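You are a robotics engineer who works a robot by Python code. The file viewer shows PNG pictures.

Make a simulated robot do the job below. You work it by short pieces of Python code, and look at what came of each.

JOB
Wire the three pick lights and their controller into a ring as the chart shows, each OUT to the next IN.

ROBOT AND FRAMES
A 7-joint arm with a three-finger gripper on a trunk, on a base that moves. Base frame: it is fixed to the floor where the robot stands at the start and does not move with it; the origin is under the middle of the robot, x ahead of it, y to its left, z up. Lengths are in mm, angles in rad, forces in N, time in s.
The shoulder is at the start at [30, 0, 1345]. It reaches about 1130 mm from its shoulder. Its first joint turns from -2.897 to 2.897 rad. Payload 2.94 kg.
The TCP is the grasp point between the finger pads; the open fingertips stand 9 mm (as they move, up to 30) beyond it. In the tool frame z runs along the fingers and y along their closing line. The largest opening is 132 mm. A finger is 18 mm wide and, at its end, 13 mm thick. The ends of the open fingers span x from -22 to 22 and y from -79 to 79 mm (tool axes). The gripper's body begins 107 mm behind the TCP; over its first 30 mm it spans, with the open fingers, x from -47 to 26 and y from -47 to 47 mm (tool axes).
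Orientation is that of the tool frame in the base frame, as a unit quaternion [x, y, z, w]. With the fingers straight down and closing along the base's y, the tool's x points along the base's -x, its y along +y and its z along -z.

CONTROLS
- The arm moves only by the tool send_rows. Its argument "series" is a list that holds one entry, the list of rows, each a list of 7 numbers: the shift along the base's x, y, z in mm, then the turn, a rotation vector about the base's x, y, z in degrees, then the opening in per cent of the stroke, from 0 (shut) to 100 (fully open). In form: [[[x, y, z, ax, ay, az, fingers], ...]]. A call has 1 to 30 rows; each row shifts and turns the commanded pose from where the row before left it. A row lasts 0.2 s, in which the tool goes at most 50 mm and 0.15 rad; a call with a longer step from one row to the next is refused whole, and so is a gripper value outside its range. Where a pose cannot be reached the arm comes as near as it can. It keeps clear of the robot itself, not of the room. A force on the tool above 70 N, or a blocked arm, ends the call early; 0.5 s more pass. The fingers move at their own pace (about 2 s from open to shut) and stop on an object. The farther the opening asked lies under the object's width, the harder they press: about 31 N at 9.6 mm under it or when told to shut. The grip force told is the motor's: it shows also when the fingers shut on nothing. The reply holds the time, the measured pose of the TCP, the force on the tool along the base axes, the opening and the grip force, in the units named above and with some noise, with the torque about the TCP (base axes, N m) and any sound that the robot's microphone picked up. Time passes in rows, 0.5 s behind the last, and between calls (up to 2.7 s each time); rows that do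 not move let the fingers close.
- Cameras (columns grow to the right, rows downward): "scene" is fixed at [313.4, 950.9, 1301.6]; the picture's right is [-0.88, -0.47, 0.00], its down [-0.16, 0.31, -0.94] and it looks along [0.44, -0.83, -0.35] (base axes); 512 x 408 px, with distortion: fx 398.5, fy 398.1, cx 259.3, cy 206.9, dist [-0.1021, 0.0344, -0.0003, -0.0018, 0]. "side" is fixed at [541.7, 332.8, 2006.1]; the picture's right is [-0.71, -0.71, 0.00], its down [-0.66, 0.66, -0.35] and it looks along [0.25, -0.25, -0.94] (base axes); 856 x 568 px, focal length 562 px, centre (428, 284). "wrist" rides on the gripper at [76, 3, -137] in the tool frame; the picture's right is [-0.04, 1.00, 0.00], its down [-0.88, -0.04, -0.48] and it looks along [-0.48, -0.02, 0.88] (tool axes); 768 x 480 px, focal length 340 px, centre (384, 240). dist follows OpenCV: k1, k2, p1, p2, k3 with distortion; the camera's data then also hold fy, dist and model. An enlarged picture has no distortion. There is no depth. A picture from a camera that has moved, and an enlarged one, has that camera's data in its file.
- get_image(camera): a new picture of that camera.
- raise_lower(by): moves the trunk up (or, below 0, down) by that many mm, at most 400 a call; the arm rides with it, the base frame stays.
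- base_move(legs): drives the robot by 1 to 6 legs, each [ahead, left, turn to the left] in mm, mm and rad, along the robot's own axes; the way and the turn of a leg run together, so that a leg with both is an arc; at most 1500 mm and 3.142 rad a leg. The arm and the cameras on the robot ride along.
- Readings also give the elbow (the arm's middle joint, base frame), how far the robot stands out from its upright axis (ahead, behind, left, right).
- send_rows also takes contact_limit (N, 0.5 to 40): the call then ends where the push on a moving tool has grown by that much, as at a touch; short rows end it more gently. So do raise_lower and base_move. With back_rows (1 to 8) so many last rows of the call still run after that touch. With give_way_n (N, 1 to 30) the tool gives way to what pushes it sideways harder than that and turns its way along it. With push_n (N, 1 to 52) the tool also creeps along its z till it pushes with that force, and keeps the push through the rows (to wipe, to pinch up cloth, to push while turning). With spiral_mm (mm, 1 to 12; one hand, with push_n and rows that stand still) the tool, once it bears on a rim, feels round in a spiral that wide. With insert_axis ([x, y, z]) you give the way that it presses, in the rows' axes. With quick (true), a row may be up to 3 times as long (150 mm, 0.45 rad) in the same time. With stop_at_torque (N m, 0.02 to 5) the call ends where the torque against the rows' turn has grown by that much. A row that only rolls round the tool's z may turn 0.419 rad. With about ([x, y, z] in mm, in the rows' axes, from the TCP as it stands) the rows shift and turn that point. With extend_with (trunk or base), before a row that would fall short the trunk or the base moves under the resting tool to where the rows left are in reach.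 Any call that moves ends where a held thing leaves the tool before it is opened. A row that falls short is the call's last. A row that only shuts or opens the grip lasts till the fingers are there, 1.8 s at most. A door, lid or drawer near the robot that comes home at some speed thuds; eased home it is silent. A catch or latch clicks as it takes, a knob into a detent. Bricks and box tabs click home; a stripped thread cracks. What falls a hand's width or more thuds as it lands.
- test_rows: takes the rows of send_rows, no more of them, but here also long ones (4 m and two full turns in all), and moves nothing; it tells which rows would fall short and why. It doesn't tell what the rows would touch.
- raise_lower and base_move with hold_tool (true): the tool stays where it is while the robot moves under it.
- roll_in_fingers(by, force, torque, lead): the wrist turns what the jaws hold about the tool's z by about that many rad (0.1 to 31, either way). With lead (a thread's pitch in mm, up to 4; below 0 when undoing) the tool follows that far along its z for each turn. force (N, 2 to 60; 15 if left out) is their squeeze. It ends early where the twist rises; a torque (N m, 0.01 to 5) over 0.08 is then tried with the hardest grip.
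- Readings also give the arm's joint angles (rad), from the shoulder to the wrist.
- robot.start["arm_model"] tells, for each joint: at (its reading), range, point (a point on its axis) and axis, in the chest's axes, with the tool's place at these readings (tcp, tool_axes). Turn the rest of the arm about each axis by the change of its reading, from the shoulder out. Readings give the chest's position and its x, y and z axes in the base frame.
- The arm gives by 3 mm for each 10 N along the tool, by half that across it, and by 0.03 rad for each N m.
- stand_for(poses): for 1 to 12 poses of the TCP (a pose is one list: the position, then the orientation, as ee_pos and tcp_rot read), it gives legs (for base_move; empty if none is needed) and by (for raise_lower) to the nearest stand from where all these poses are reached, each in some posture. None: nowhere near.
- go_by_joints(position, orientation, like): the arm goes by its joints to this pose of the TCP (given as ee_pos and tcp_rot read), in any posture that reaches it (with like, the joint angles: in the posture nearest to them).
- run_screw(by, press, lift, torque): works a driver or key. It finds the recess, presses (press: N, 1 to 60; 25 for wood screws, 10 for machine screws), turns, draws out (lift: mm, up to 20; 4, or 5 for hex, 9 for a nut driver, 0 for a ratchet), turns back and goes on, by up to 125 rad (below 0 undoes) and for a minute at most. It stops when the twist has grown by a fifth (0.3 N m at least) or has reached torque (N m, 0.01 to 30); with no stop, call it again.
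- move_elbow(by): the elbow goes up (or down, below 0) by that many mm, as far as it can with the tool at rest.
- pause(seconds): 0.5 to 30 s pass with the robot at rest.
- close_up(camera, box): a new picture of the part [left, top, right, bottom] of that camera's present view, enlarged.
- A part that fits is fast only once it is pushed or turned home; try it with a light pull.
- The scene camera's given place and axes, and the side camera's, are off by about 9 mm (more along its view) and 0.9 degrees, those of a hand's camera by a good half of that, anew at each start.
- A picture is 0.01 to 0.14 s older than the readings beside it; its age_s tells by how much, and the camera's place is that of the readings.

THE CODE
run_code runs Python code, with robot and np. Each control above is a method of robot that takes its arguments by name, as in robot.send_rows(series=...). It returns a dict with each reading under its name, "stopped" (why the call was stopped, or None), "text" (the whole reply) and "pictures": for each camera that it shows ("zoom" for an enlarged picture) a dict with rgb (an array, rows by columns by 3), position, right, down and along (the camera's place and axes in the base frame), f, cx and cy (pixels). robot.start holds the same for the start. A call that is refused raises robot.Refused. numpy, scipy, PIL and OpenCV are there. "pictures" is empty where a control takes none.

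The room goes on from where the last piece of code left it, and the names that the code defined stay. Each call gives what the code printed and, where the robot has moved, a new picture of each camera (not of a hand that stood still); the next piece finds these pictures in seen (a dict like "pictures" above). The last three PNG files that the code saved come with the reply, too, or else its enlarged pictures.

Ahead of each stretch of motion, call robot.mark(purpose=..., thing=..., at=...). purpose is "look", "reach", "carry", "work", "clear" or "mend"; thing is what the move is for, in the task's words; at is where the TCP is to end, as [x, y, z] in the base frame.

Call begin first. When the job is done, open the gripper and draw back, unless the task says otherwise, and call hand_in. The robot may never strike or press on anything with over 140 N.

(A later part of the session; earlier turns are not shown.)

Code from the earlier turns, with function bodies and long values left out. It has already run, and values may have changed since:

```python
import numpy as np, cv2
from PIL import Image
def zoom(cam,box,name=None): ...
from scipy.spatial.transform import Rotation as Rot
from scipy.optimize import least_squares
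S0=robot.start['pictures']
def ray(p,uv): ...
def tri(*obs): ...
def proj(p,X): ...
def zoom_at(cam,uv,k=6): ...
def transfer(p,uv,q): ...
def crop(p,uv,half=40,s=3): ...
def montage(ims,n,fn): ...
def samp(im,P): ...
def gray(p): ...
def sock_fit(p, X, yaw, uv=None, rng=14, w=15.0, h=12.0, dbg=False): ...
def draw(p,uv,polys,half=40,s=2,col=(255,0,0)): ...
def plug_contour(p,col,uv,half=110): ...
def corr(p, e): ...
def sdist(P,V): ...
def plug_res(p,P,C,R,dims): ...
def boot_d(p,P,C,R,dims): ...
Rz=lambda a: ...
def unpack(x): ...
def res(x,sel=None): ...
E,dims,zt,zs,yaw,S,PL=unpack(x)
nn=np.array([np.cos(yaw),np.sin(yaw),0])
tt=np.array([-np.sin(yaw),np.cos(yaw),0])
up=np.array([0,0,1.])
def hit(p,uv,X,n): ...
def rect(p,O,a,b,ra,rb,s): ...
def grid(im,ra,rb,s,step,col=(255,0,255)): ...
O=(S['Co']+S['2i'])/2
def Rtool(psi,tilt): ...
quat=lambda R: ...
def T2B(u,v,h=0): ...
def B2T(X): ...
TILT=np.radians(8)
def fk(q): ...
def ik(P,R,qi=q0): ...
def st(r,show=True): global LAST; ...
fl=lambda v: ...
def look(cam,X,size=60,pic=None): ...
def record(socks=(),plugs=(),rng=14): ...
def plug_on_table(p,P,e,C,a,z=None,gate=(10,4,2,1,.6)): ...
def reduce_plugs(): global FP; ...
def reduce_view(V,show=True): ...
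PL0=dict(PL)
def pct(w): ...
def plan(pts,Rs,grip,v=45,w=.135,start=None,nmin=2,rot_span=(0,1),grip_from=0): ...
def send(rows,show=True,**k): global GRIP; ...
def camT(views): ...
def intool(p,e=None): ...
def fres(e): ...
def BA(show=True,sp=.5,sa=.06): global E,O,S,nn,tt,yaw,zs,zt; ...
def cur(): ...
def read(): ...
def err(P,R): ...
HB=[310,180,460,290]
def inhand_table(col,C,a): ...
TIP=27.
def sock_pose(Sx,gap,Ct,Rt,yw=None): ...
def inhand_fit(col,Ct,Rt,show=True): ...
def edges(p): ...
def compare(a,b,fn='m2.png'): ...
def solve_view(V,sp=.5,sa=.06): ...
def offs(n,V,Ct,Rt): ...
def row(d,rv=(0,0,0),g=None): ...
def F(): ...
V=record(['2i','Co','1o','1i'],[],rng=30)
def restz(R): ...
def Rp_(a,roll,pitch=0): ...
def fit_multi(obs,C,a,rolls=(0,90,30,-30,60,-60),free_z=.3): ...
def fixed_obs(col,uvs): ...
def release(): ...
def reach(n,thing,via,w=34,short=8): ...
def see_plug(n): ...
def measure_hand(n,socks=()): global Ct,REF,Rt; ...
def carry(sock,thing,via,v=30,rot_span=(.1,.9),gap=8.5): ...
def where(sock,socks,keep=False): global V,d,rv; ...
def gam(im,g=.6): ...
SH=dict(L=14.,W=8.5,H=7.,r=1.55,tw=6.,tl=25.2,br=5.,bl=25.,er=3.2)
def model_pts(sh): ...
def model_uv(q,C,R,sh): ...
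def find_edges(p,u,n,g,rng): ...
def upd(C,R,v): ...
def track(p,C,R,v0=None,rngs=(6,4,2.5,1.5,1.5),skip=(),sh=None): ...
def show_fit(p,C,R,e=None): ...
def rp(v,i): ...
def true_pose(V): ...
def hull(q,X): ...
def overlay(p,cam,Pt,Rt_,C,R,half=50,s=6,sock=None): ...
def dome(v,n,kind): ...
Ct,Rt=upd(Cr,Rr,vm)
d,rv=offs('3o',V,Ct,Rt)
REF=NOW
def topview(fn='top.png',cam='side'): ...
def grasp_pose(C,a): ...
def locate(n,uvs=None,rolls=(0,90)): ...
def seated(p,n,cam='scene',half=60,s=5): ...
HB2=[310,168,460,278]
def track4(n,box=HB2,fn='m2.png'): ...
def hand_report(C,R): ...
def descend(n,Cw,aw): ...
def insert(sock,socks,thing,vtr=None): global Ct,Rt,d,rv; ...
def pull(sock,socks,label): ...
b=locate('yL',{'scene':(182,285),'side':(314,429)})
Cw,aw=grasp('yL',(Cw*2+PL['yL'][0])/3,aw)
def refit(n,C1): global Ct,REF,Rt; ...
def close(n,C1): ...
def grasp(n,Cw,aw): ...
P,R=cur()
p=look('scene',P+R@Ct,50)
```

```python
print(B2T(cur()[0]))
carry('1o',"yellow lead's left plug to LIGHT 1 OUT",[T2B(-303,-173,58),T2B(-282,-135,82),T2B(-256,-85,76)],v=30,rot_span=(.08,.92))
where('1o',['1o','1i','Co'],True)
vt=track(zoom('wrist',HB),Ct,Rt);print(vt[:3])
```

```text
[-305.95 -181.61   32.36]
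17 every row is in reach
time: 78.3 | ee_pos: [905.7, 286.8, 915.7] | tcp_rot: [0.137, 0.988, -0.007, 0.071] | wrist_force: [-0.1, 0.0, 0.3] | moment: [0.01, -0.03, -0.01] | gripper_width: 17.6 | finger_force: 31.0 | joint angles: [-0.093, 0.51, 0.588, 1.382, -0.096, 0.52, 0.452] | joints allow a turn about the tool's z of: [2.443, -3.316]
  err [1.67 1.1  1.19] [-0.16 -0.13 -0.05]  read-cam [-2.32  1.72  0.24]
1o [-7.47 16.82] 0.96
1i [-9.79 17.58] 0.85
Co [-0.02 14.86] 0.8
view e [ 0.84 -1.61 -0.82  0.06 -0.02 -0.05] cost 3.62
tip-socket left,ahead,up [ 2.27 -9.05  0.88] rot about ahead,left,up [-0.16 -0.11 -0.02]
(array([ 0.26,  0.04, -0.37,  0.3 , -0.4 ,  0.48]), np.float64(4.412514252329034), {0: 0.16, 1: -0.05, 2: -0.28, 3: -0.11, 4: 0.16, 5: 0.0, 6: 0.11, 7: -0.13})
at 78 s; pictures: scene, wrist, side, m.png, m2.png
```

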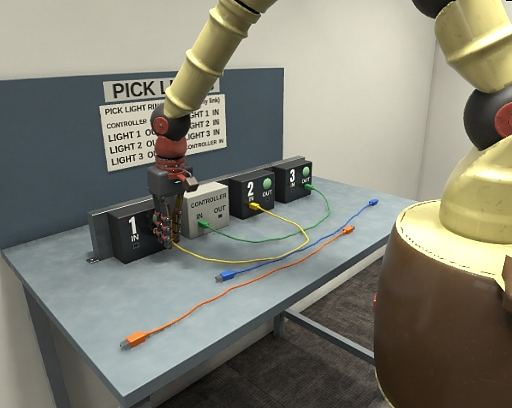

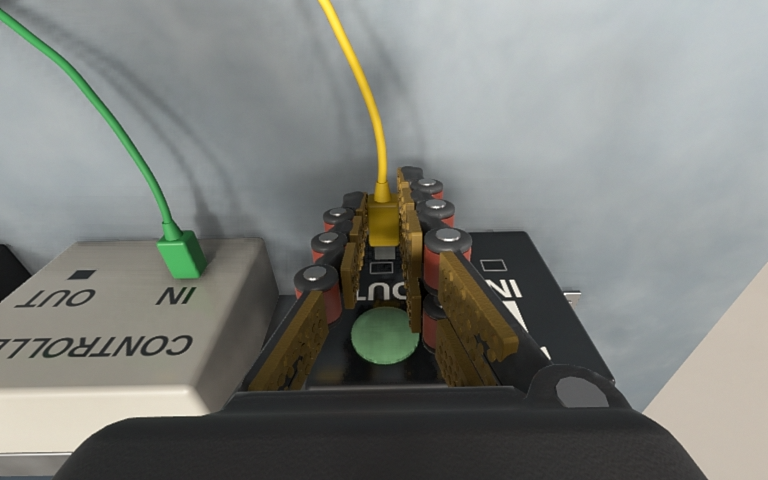

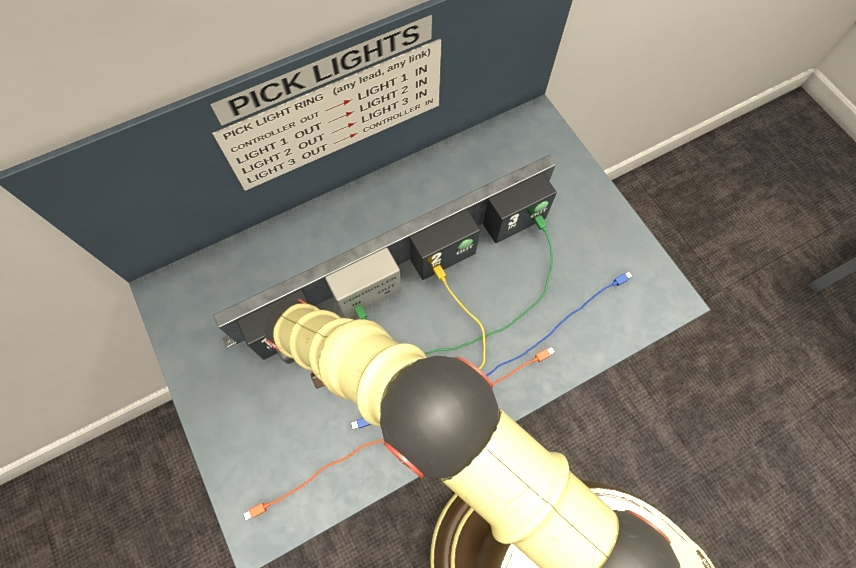

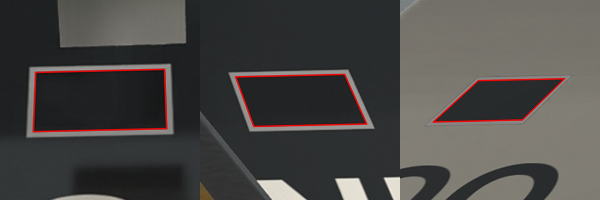

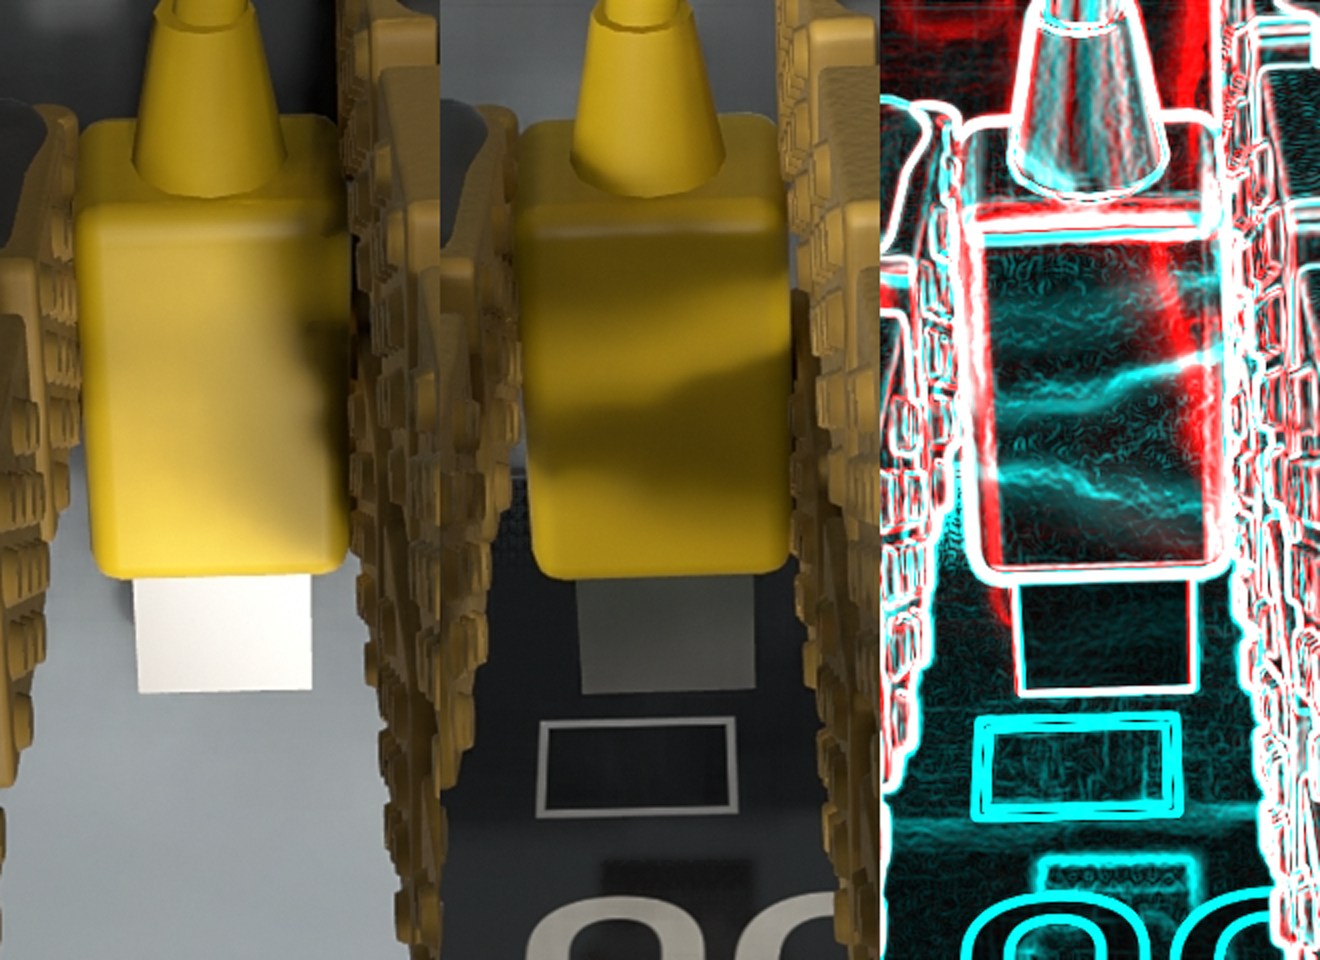

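```python
def insert(sock,socks,thing,vtr=None,lean=.4,yb=0):
    global Ct,Rt,d,rv
    if vtr is not None: Ct,Rt=upd(Ct,Rt,vtr)
    d,rv=offs(sock,V,Ct,Rt);P,R=V['pose'];tipv=R@(Ct+Rt[:,0]*TIP)
    robot.mark(purpose='work',thing=thing,at=fl(P-d+nn*13.5))
    lat=-(d-nn*(d@nn))*.9+up*.25;go=-d@nn-1.5;turn=-rv*.7-tt*np.radians(lean)+up*np.radians(yb)
    rows=[row(lat/2+nn*go*.33,turn/2)]*2+[row(nn*go*.34)]+[row(nn*2.)]*5
    r=send(rows,contact_limit=8,about=fl(tipv));print('F left,ahead,up',F())
    where(sock,socks)
    if d@nn<4: print('NOT IN');return False
    r=send([row(nn*1.2)]*14,contact_limit=23+min(0,F()[1]));print('F left,ahead,up',F())
    where(sock,socks)
    return 'snap' in r['text']
ok=insert('1o',['1i','Co'],"yellow lead's plug into LIGHT 1 OUT",vt[0]*[0,1,0,0,0,1],lean=1.2,yb=.8);print(ok)
if ok and d@nn>12.7: pull('1o',['1i','Co'],'LIGHT 1 OUT')
```

```text
tip-socket left,ahead,up [ 2.54 -9.05  0.88] rot about ahead,left,up [-0.16 -0.11  0.46]
time: 80.2 | ee_pos: [919.7, 280.9, 913.8] | tcp_rot: [0.139, 0.987, -0.01, 0.078] | wrist_force: [-3.8, 2.3, 0.9] | moment: [0.03, 0.08, 0.04] | gripper_width: 17.6 | finger_force: 31.1 | joint angles: [-0.082, 0.538, 0.578, 1.351, -0.103, 0.524, 0.447] | joints allow a turn about the tool's z of: [2.443, -3.316]
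F left,ahead,up [ 1.11 -4.3   0.9 ]
1i [4.23 6.74] 0.69
Co [-6.47  8.41] 0.7
view e [-0.17 -0.62  0.82  0.02  0.01  0.03] cost 0.99
tip-socket left,ahead,up [-0.2   6.88  0.04] rot about ahead,left,up [-0.21 -1.01  0.55]
time: 83.5 | ee_pos: [926.5, 277.4, 915.1] | tcp_rot: [0.132, 0.988, -0.007, 0.075] | wrist_force: [-5.8, 2.4, 2.8] | moment: [-0.01, 0.02, 0.11] | gripper_width: 17.6 | finger_force: 30.9 | joint angles: [-0.075, 0.555, 0.567, 1.332, -0.086, 0.539, 0.41] | joints allow a turn about the tool's z of: [2.443, -3.316] | heard: snap | stopped in row 13: the force on the tool changed by as much as was asked; the commanded pose now lies on the row's line, as far along as the tool got
F left,ahead,up [ 0.63 -6.25  2.8 ]
1i [-4.23  8.67] 0.91
Co [1.16 1.89] 0.79
view e [ 0.25 -0.59 -0.42  0.02  0.   -0.14] cost 2.08
tip-socket left,ahead,up [-0.08 12.75  0.02] rot about ahead,left,up [-0.03 -0.66  1.28]
True
time: 84.3 | ee_pos: [927.2, 278.5, 914.2] | tcp_rot: [0.136, 0.987, -0.009, 0.084] | wrist_force: [7.6, -1.1, -3.2] | mean force: [6.99, 0.21, -2.43] | moment: [-0.01, -0.07, 0.07] | gripper_width: 17.6 | finger_force: 31.2 | joint angles: [-0.079, 0.534, 0.581, 1.353, -0.105, 0.508, 0.438] | joints allow a turn about the tool's z of: [2.443, -3.316]
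F left,ahead,up [ 1.13  7.6  -3.2 ]
1i [-0.89  7.96] 0.94
Co [ 3.16 11.48] 0.63
view e [-0.   -0.77 -0.29  0.03 -0.01  0.08] cost 1.08
tip-socket left,ahead,up [-0.09 12.66  0.07] rot about ahead,left,up [-0.01 -1.67  0.86]
at 84 s; pictures: scene, wrist, side, m.png, m2.png
```

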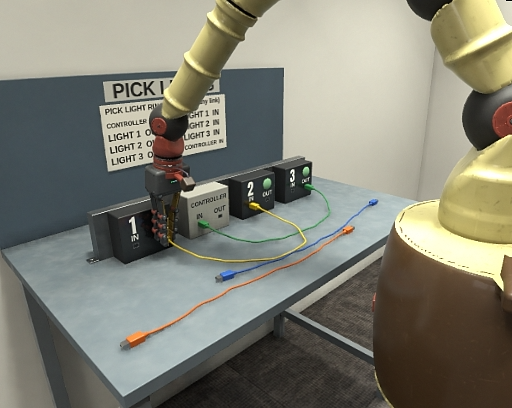

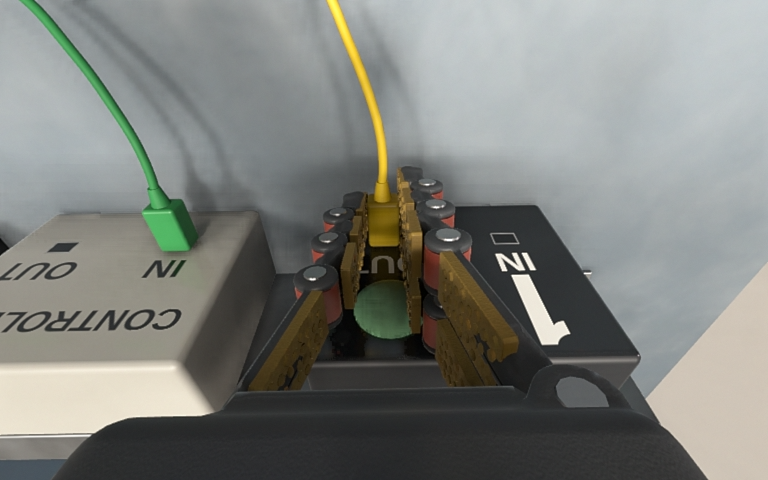

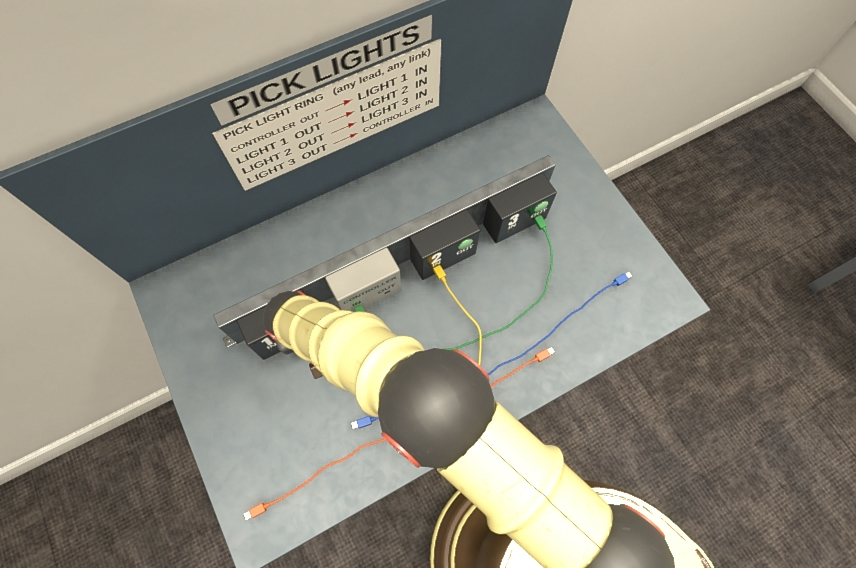

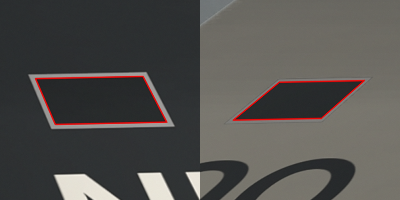

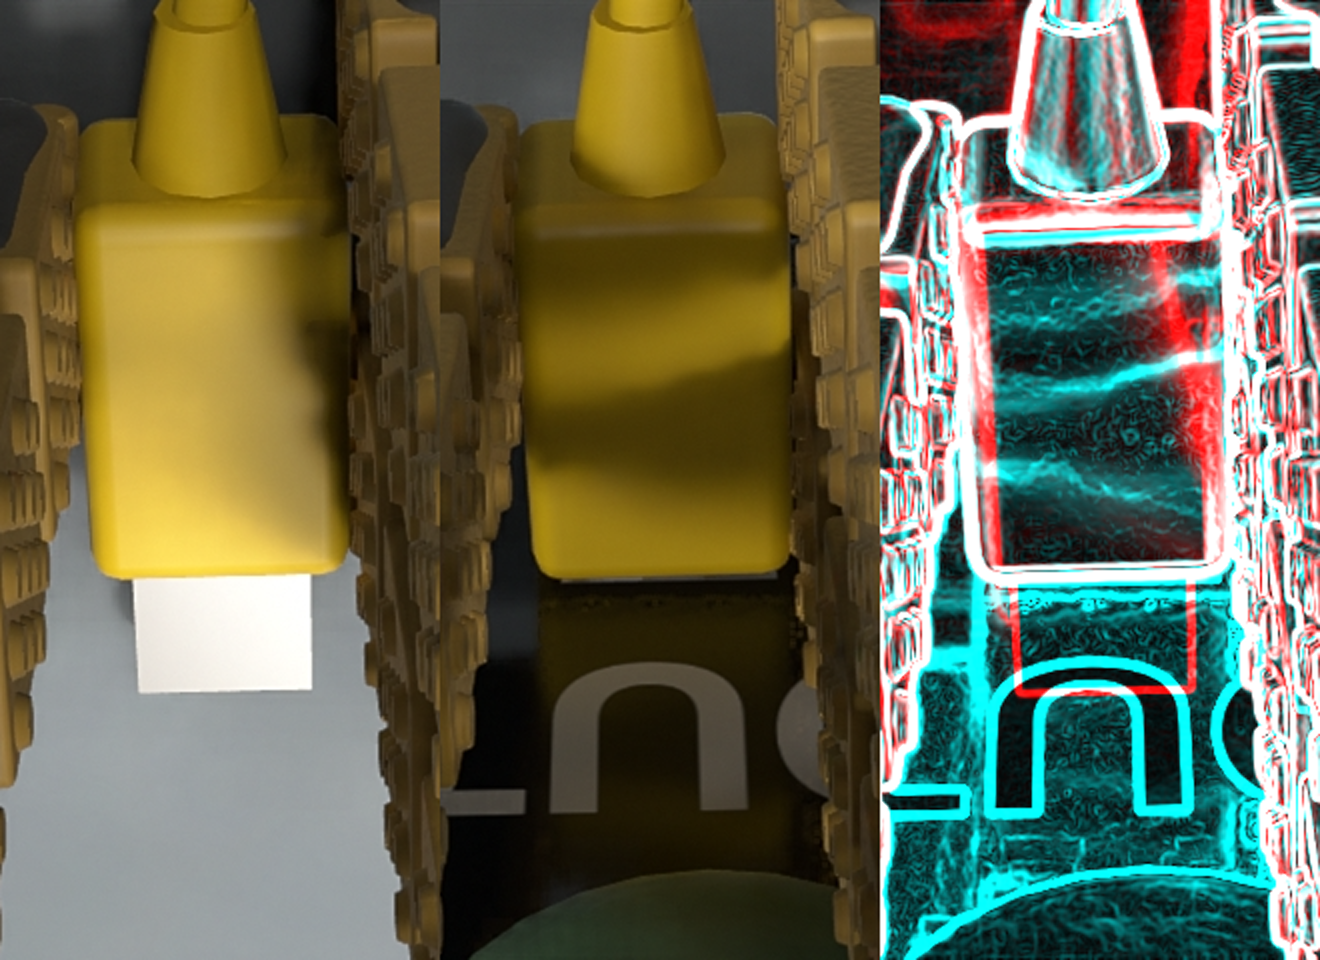

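```python
topview('top.png','scene')
b=locate('bL',{'scene':(226,275)})
p=zoom('scene',[200,215,340,300]);Image.fromarray(cv2.resize(p['rgb'],None,fx=2,fy=2,interpolation=cv2.INTER_CUBIC)).save('m.png');print(B2T(PL0['bL'][0]),np.degrees(PL0['bL'][1]))
```

```text
0 0.156 113 [-225.31 -218.2     9.25] [46.01  0.34 11.04] -0.01
90 0.132 112 [-227.13 -220.5    10.99] [ 53.37 105.94   6.39] -0.01
[-225.01 -214.71    7.  ] 73.5412909952742
at 84 s; pictures: top.png, m3.png, m.png
```

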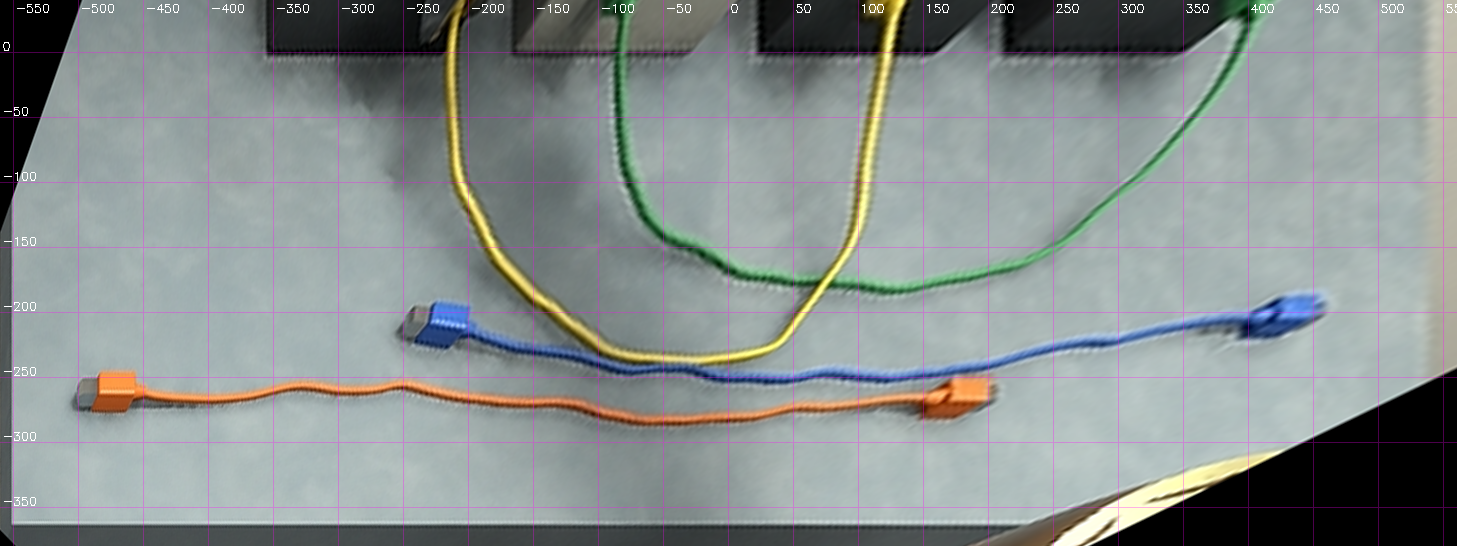

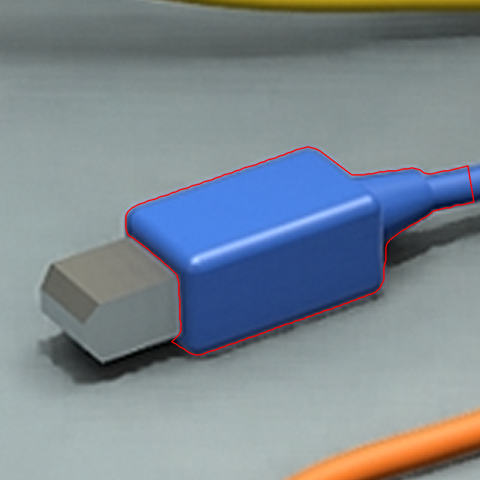

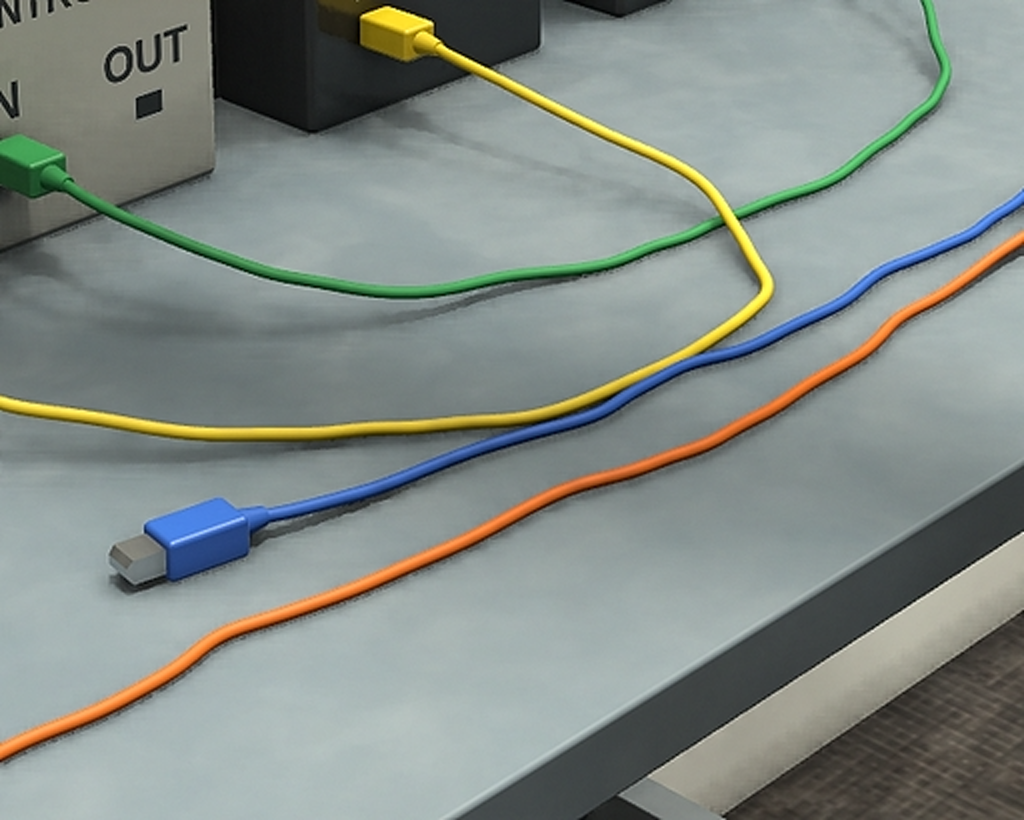

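```python
def locate1(n,cam,uv,a):
    p=zoom_at(cam,uv);u=transfer(S0[cam],uv,p);P=plug_contour(p,n[0],u,80)
    C=hit(corr(S0[cam],E[cam]),uv,O+up*7,up)
    for i in range(2): C,a,e,b=plug_on_table(p,P,E[cam],C,a)
    print(n,cam,B2T(C),np.degrees(a).round(1),round(e,3),round(b,2));return C,a
PL['bL']=locate1('bL','scene',(227,274.5),np.radians(66))
assert 55<np.degrees(PL['bL'][1])<76
release()
C,a=reach('bL',"blue lead's left plug",[T2B(-236,-125,122)],w=32)
C1,R1,Cw,aw=track4('bL');print(Cw,PL['bL'])
```

```text
bL scene [-224.17 -215.01    7.  ] 63.3 0.105 -0.05
time: 87.0 | ee_pos: [905.3, 283.6, 946.7] | tcp_rot: [0.135, 0.987, -0.009, 0.084] | wrist_force: [0.6, -0.2, 0.3] | moment: [-0.03, 0.04, 0.0] | gripper_width: 34.0 | finger_force: 0.1 | joint angles: [-0.091, 0.449, 0.585, 1.417, -0.108, 0.529, 0.452] | joints allow a turn about the tool's z of: [2.443, -3.316]
15 every row is in reach
time: 90.4 | ee_pos: [732.4, 298.9, 890.1] | tcp_rot: [-0.522, 0.85, 0.032, 0.055] | wrist_force: [-0.2, -0.2, -0.4] | moment: [0.0, -0.02, -0.03] | gripper_width: 31.1 | finger_force: 0.0 | joint angles: [-0.063, 0.204, 0.836, 1.696, 0.326, 0.349, -1.344] | joints allow a turn about the tool's z of: [4.538, -1.745]
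  err [-0.18 -0.71 -1.02] [-0.59  0.18 -0.15]  read-cam [0.25 2.38 1.4 ]
bL moved [-0.69 -1.47  0.  ] -0.2 fit 0.102 -0.11
edge fit [ 1.04 -0.05 -1.5   0.05] 3.3 {0: 0.2, 1: -0.12, 2: -0.21, 3: 0.01, 4: 0.13, 5: 0.14, 6: 0.02, 7: 0.05}
[737.51 307.29 853.62] (array([736.99, 306.38, 855.11]), np.float64(1.1007689295840504))
at 90 s; pictures: scene, wrist, side, m.png, m2.png
```

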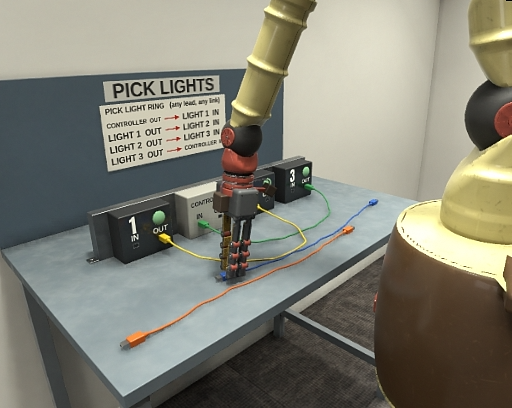

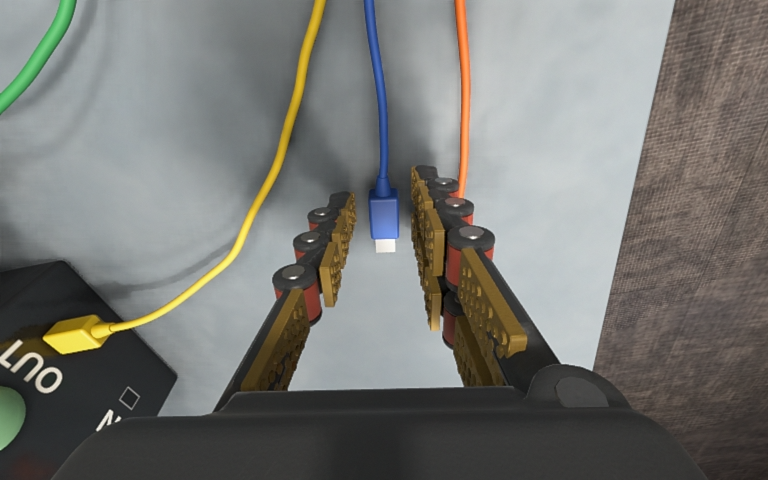

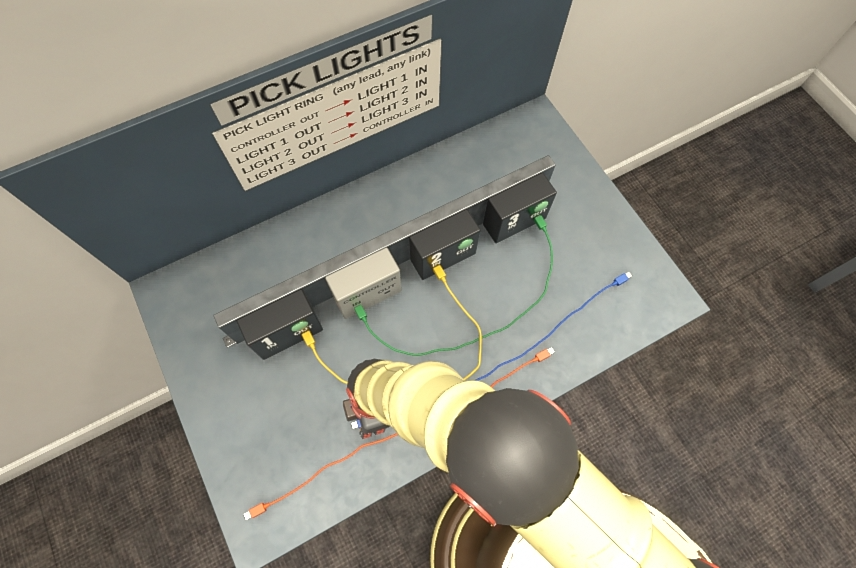

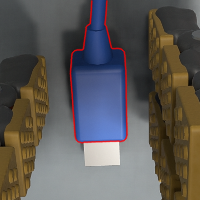

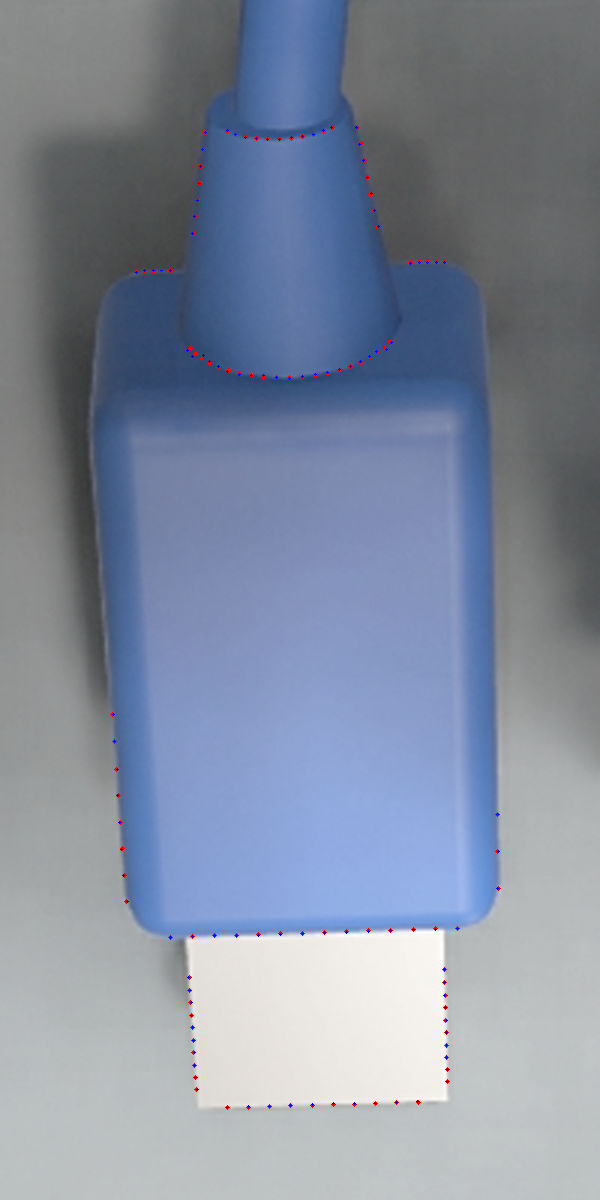

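```python
def descend(n,Cw,aw):
    G=Cw-Rz(aw)[:,0]*12.3+up*26.8;Rg=Rtool(aw,TILT);R=cur()[1]
    if np.linalg.norm(Rot.from_matrix(Rg@R.T).as_rotvec())<np.radians(.9):Rg=R
    send(plan([G],Rg,pct(25),v=5))
    C1,R1,Cw,aw=track4(n,HB);hand_report(C1,R1)
    return C1,R1,Cw,aw
def grasp(n,Cw,aw):
    C1,R1,Cw,aw=descend(n,Cw,aw)
    if 11.5<C1@R1[:,0]<13.0 and -C1@R1[:,2]<28: close(n,C1)
    else: print('NOT CLOSED')
    return Cw,aw,C1
Cw,aw,C1=grasp('bL',Cw,aw)
```

```text
time: 91.4 | ee_pos: [731.3, 299.2, 880.9] | tcp_rot: [-0.521, 0.851, 0.033, 0.053] | wrist_force: [-0.5, 0.8, 1.8] | moment: [0.01, 0.09, -0.02] | gripper_width: 25.4 | finger_force: 0.1 | joint angles: [-0.065, 0.22, 0.843, 1.688, 0.332, 0.34, -1.347] | joints allow a turn about the tool's z of: [4.538, -1.745]
edge fit [0.36 0.8  1.45 0.15] 12.7 {0: -2.54, 1: -0.69, 2: 0.38, 3: 0.46, 4: 0.05, 5: 1.61, 6: 2.4, 7: 0.61}
in hand [-7.64 -1.42 26.58] fwd 10.96 below 25.39 rot [-0.05 -0.69  0.07]
NOT CLOSED
at 91 s; pictures: scene, wrist, side, m2.png
```

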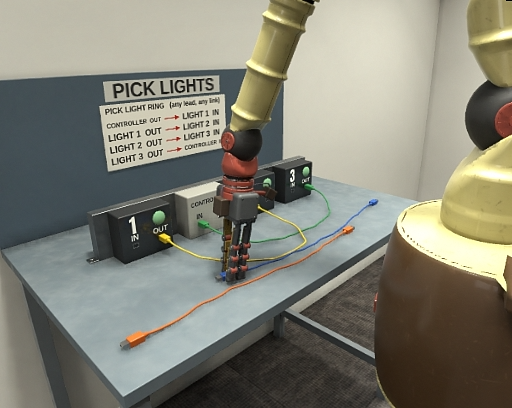

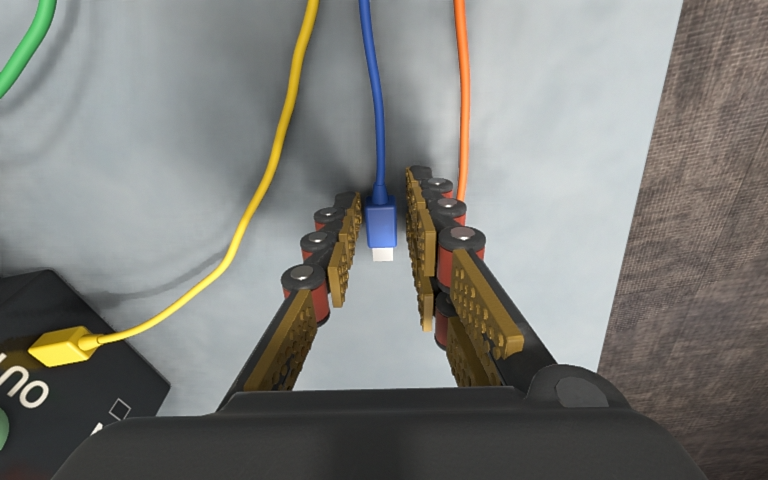

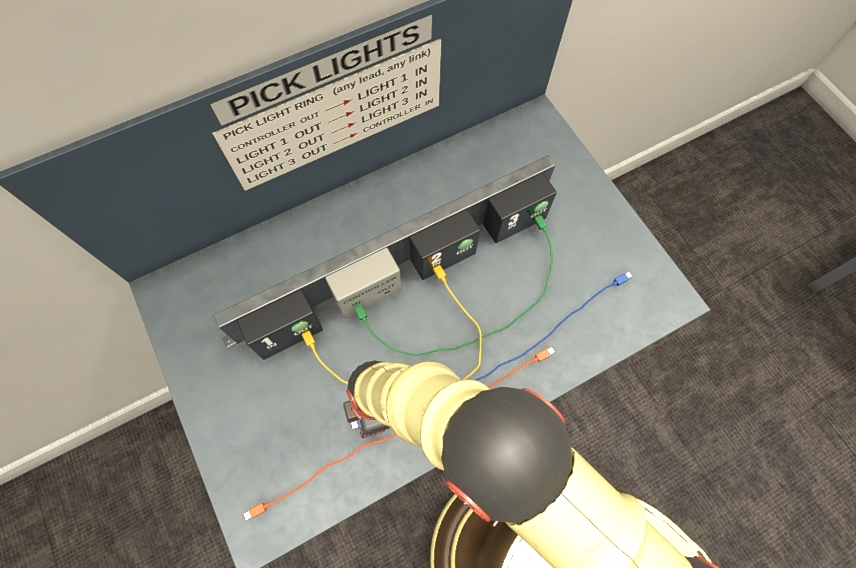

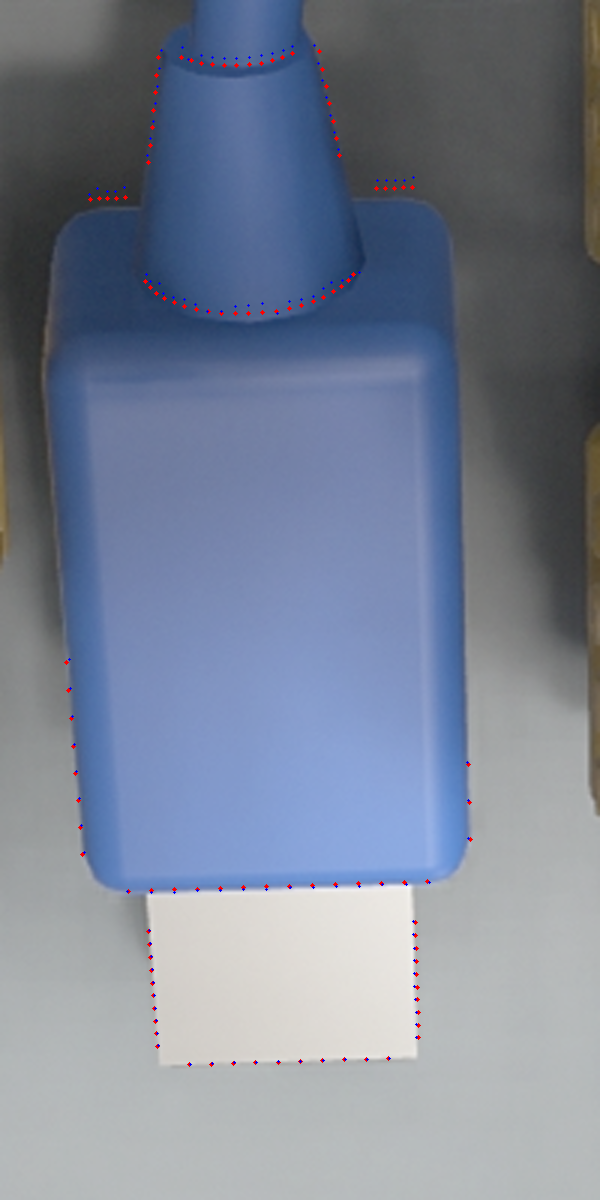

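```python
def track4(n,box=HB2,fn='m2.png'):
    P,R=cur();p=zoom('wrist',box);q=intool(p);C0=R.T@(PL[n][0]-P);R0=R.T@Rz(PL[n][1]);best=None
    U=lambda v:upd(C0,R0,np.array([v[0],v[1],v[2],0,0,v[3]]))
    for dx,dy in((0,0),(1.2,0),(-1.2,0),(0,1.1),(0,-1.1),(1.2,1.1),(-1.2,1.1),(1.2,-1.1),(-1.2,-1.1)):
        v=np.array([dx,dy,0,0.])
        for rng in(6,3,1.5,1.5):
            u,nr,g=model_uv(q,*U(v),SH);e,m=find_edges(p,u,nr,g,rng);w=np.clip(m/.35,0,1)
            o=least_squares(lambda v:np.r_[((model_uv(q,*U(v),SH)[0]-e)*nr).sum(1)*w,v[2]*.7],v,loss='soft_l1',f_scale=.3,max_nfev=20);v=o.x
        sc_=np.clip(m,0,1).sum()-o.cost
        if best is None or sc_>best[0]:best=(sc_,v,e,o.cost)
    _,v,e,c=best;print('edge fit',v,round(c,1))
    C1,R1=U(v);Image.fromarray(show_fit(p,C1,R1,e)).save(fn)
    return C1,R1,P+R@C1,PL[n][1]+np.radians(v[3])
C1,R1,Cw,aw=track4('bL',HB);hand_report(C1,R1)
if 11.5<C1@R1[:,0]<13.1: close('bL',C1)
```

```text
edge fit [ 1.62  0.74 -0.12  0.12] 3.7
in hand [-8.69 -1.49 28.29] fwd 12.22 below 26.96 rot [-0.05 -0.69  0.04]
time: 92.6 | ee_pos: [731.6, 297.9, 882.6] | tcp_rot: [-0.522, 0.85, 0.032, 0.057] | wrist_force: [-0.1, 0.2, 0.0] | mean force: [-0.62, 0.53, 1.49] | moment: [0.01, -0.03, -0.02] | gripper_width: 17.3 | finger_force: 30.4 | joint angles: [-0.061, 0.215, 0.852, 1.688, 0.347, 0.333, -1.365] | joints allow a turn about the tool's z of: [4.538, -1.745]
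cost 4.8
in hand [-8.72 -0.17 27.65] fwd 12.34 below 26.24 rot [ 0.26 -0.33 -0.42]
at 93 s; pictures: scene, wrist, side, m2.png
```

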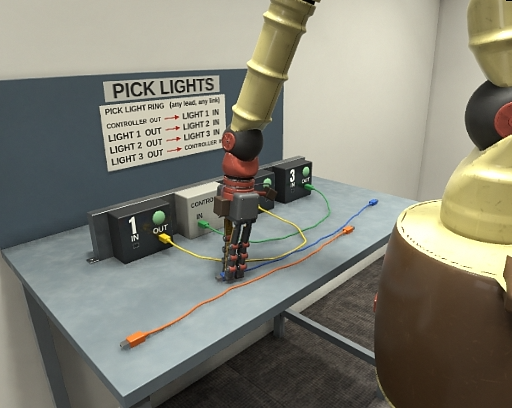

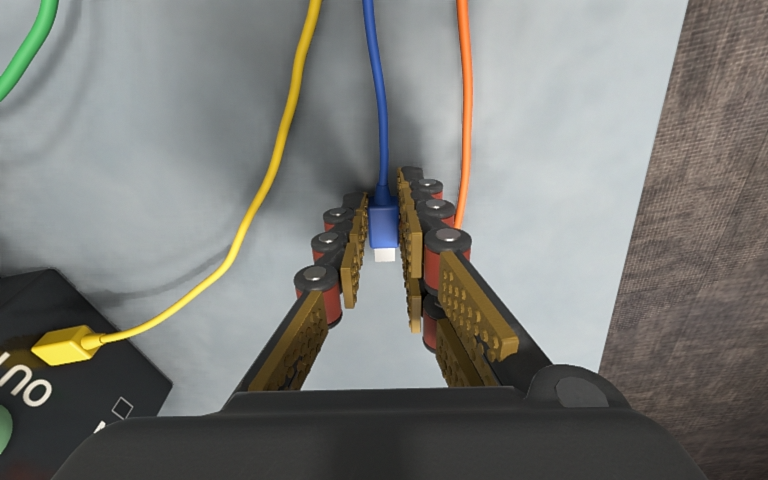

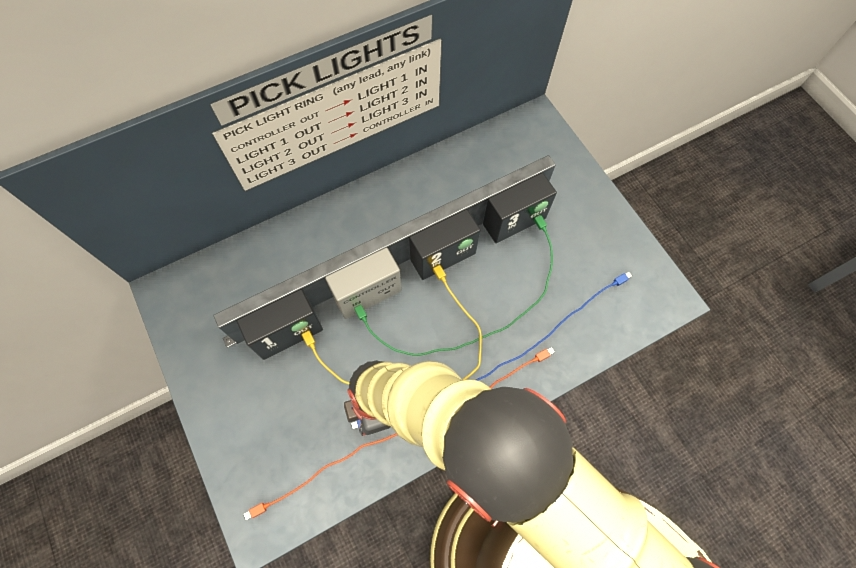

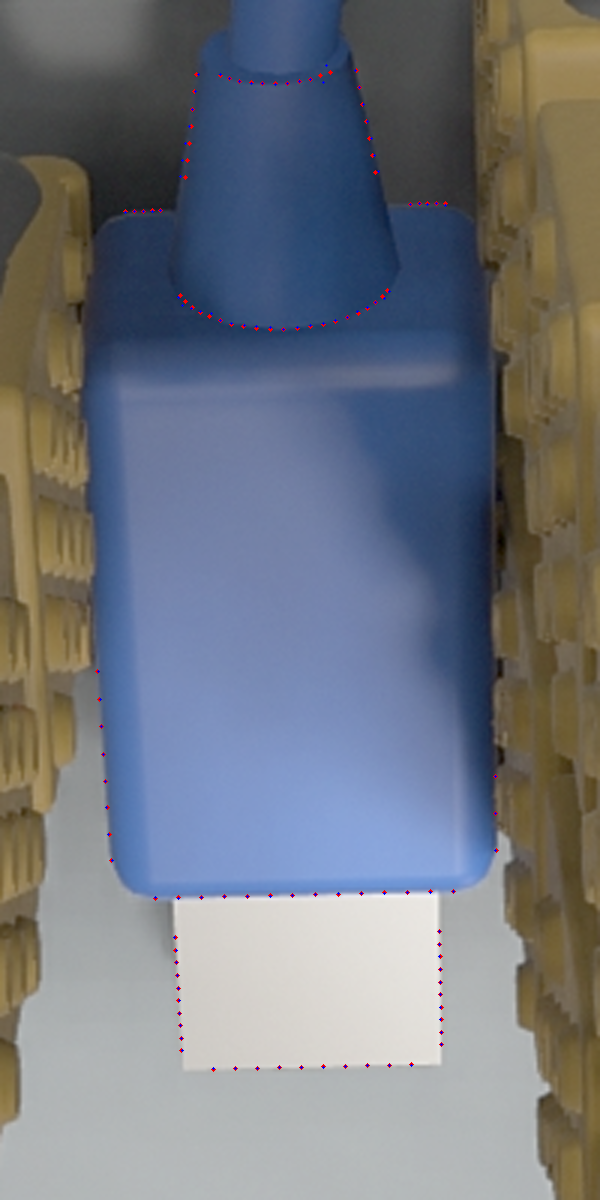

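```python
carry('1i',"blue lead's left plug to LIGHT 1 IN",[T2B(-226,-213,62),T2B(-283,-178,88),T2B(-316,-102,80)],v=28,rot_span=(.08,.92))
where('1i',['1i'],True)
vt=track(zoom('wrist',HB),Ct,Rt);print(vt[:3])
```

```text
16 every row is in reach
time: 96.2 | ee_pos: [925.1, 352.2, 912.9] | tcp_rot: [0.14, 0.988, -0.008, 0.067] | wrist_force: [-0.3, -0.2, 0.4] | moment: [0.02, -0.02, 0.0] | gripper_width: 17.0 | finger_force: 31.3 | joint angles: [-0.188, 0.585, 0.541, 1.312, -0.101, 0.578, 0.552] | joints allow a turn about the tool's z of: [2.443, -3.491]
  err [ 0.13 -1.89 -1.47] [ 0.4  -0.33  0.28]  read-cam [-0.37  2.48  0.34]
1i [-7.88 11.66] 1.01
view e [ 0.71 -1.05  0.09  0.04  0.03 -0.  ] cost 1.44
tip-socket left,ahead,up [-0.52 -8.63 -2.11] rot about ahead,left,up [ 0.5  -0.16  0.3 ]
(array([ 0.56,  0.02, -0.78,  0.26, -0.67,  0.46]), np.float64(6.105338619896417), {0: 0.29, 1: 0.0, 2: -0.03, 3: -0.14, 4: 0.19, 5: 0.06, 6: 0.07, 7: -0.79})
at 96 s; pictures: scene, wrist, side, m.png, m2.png
```

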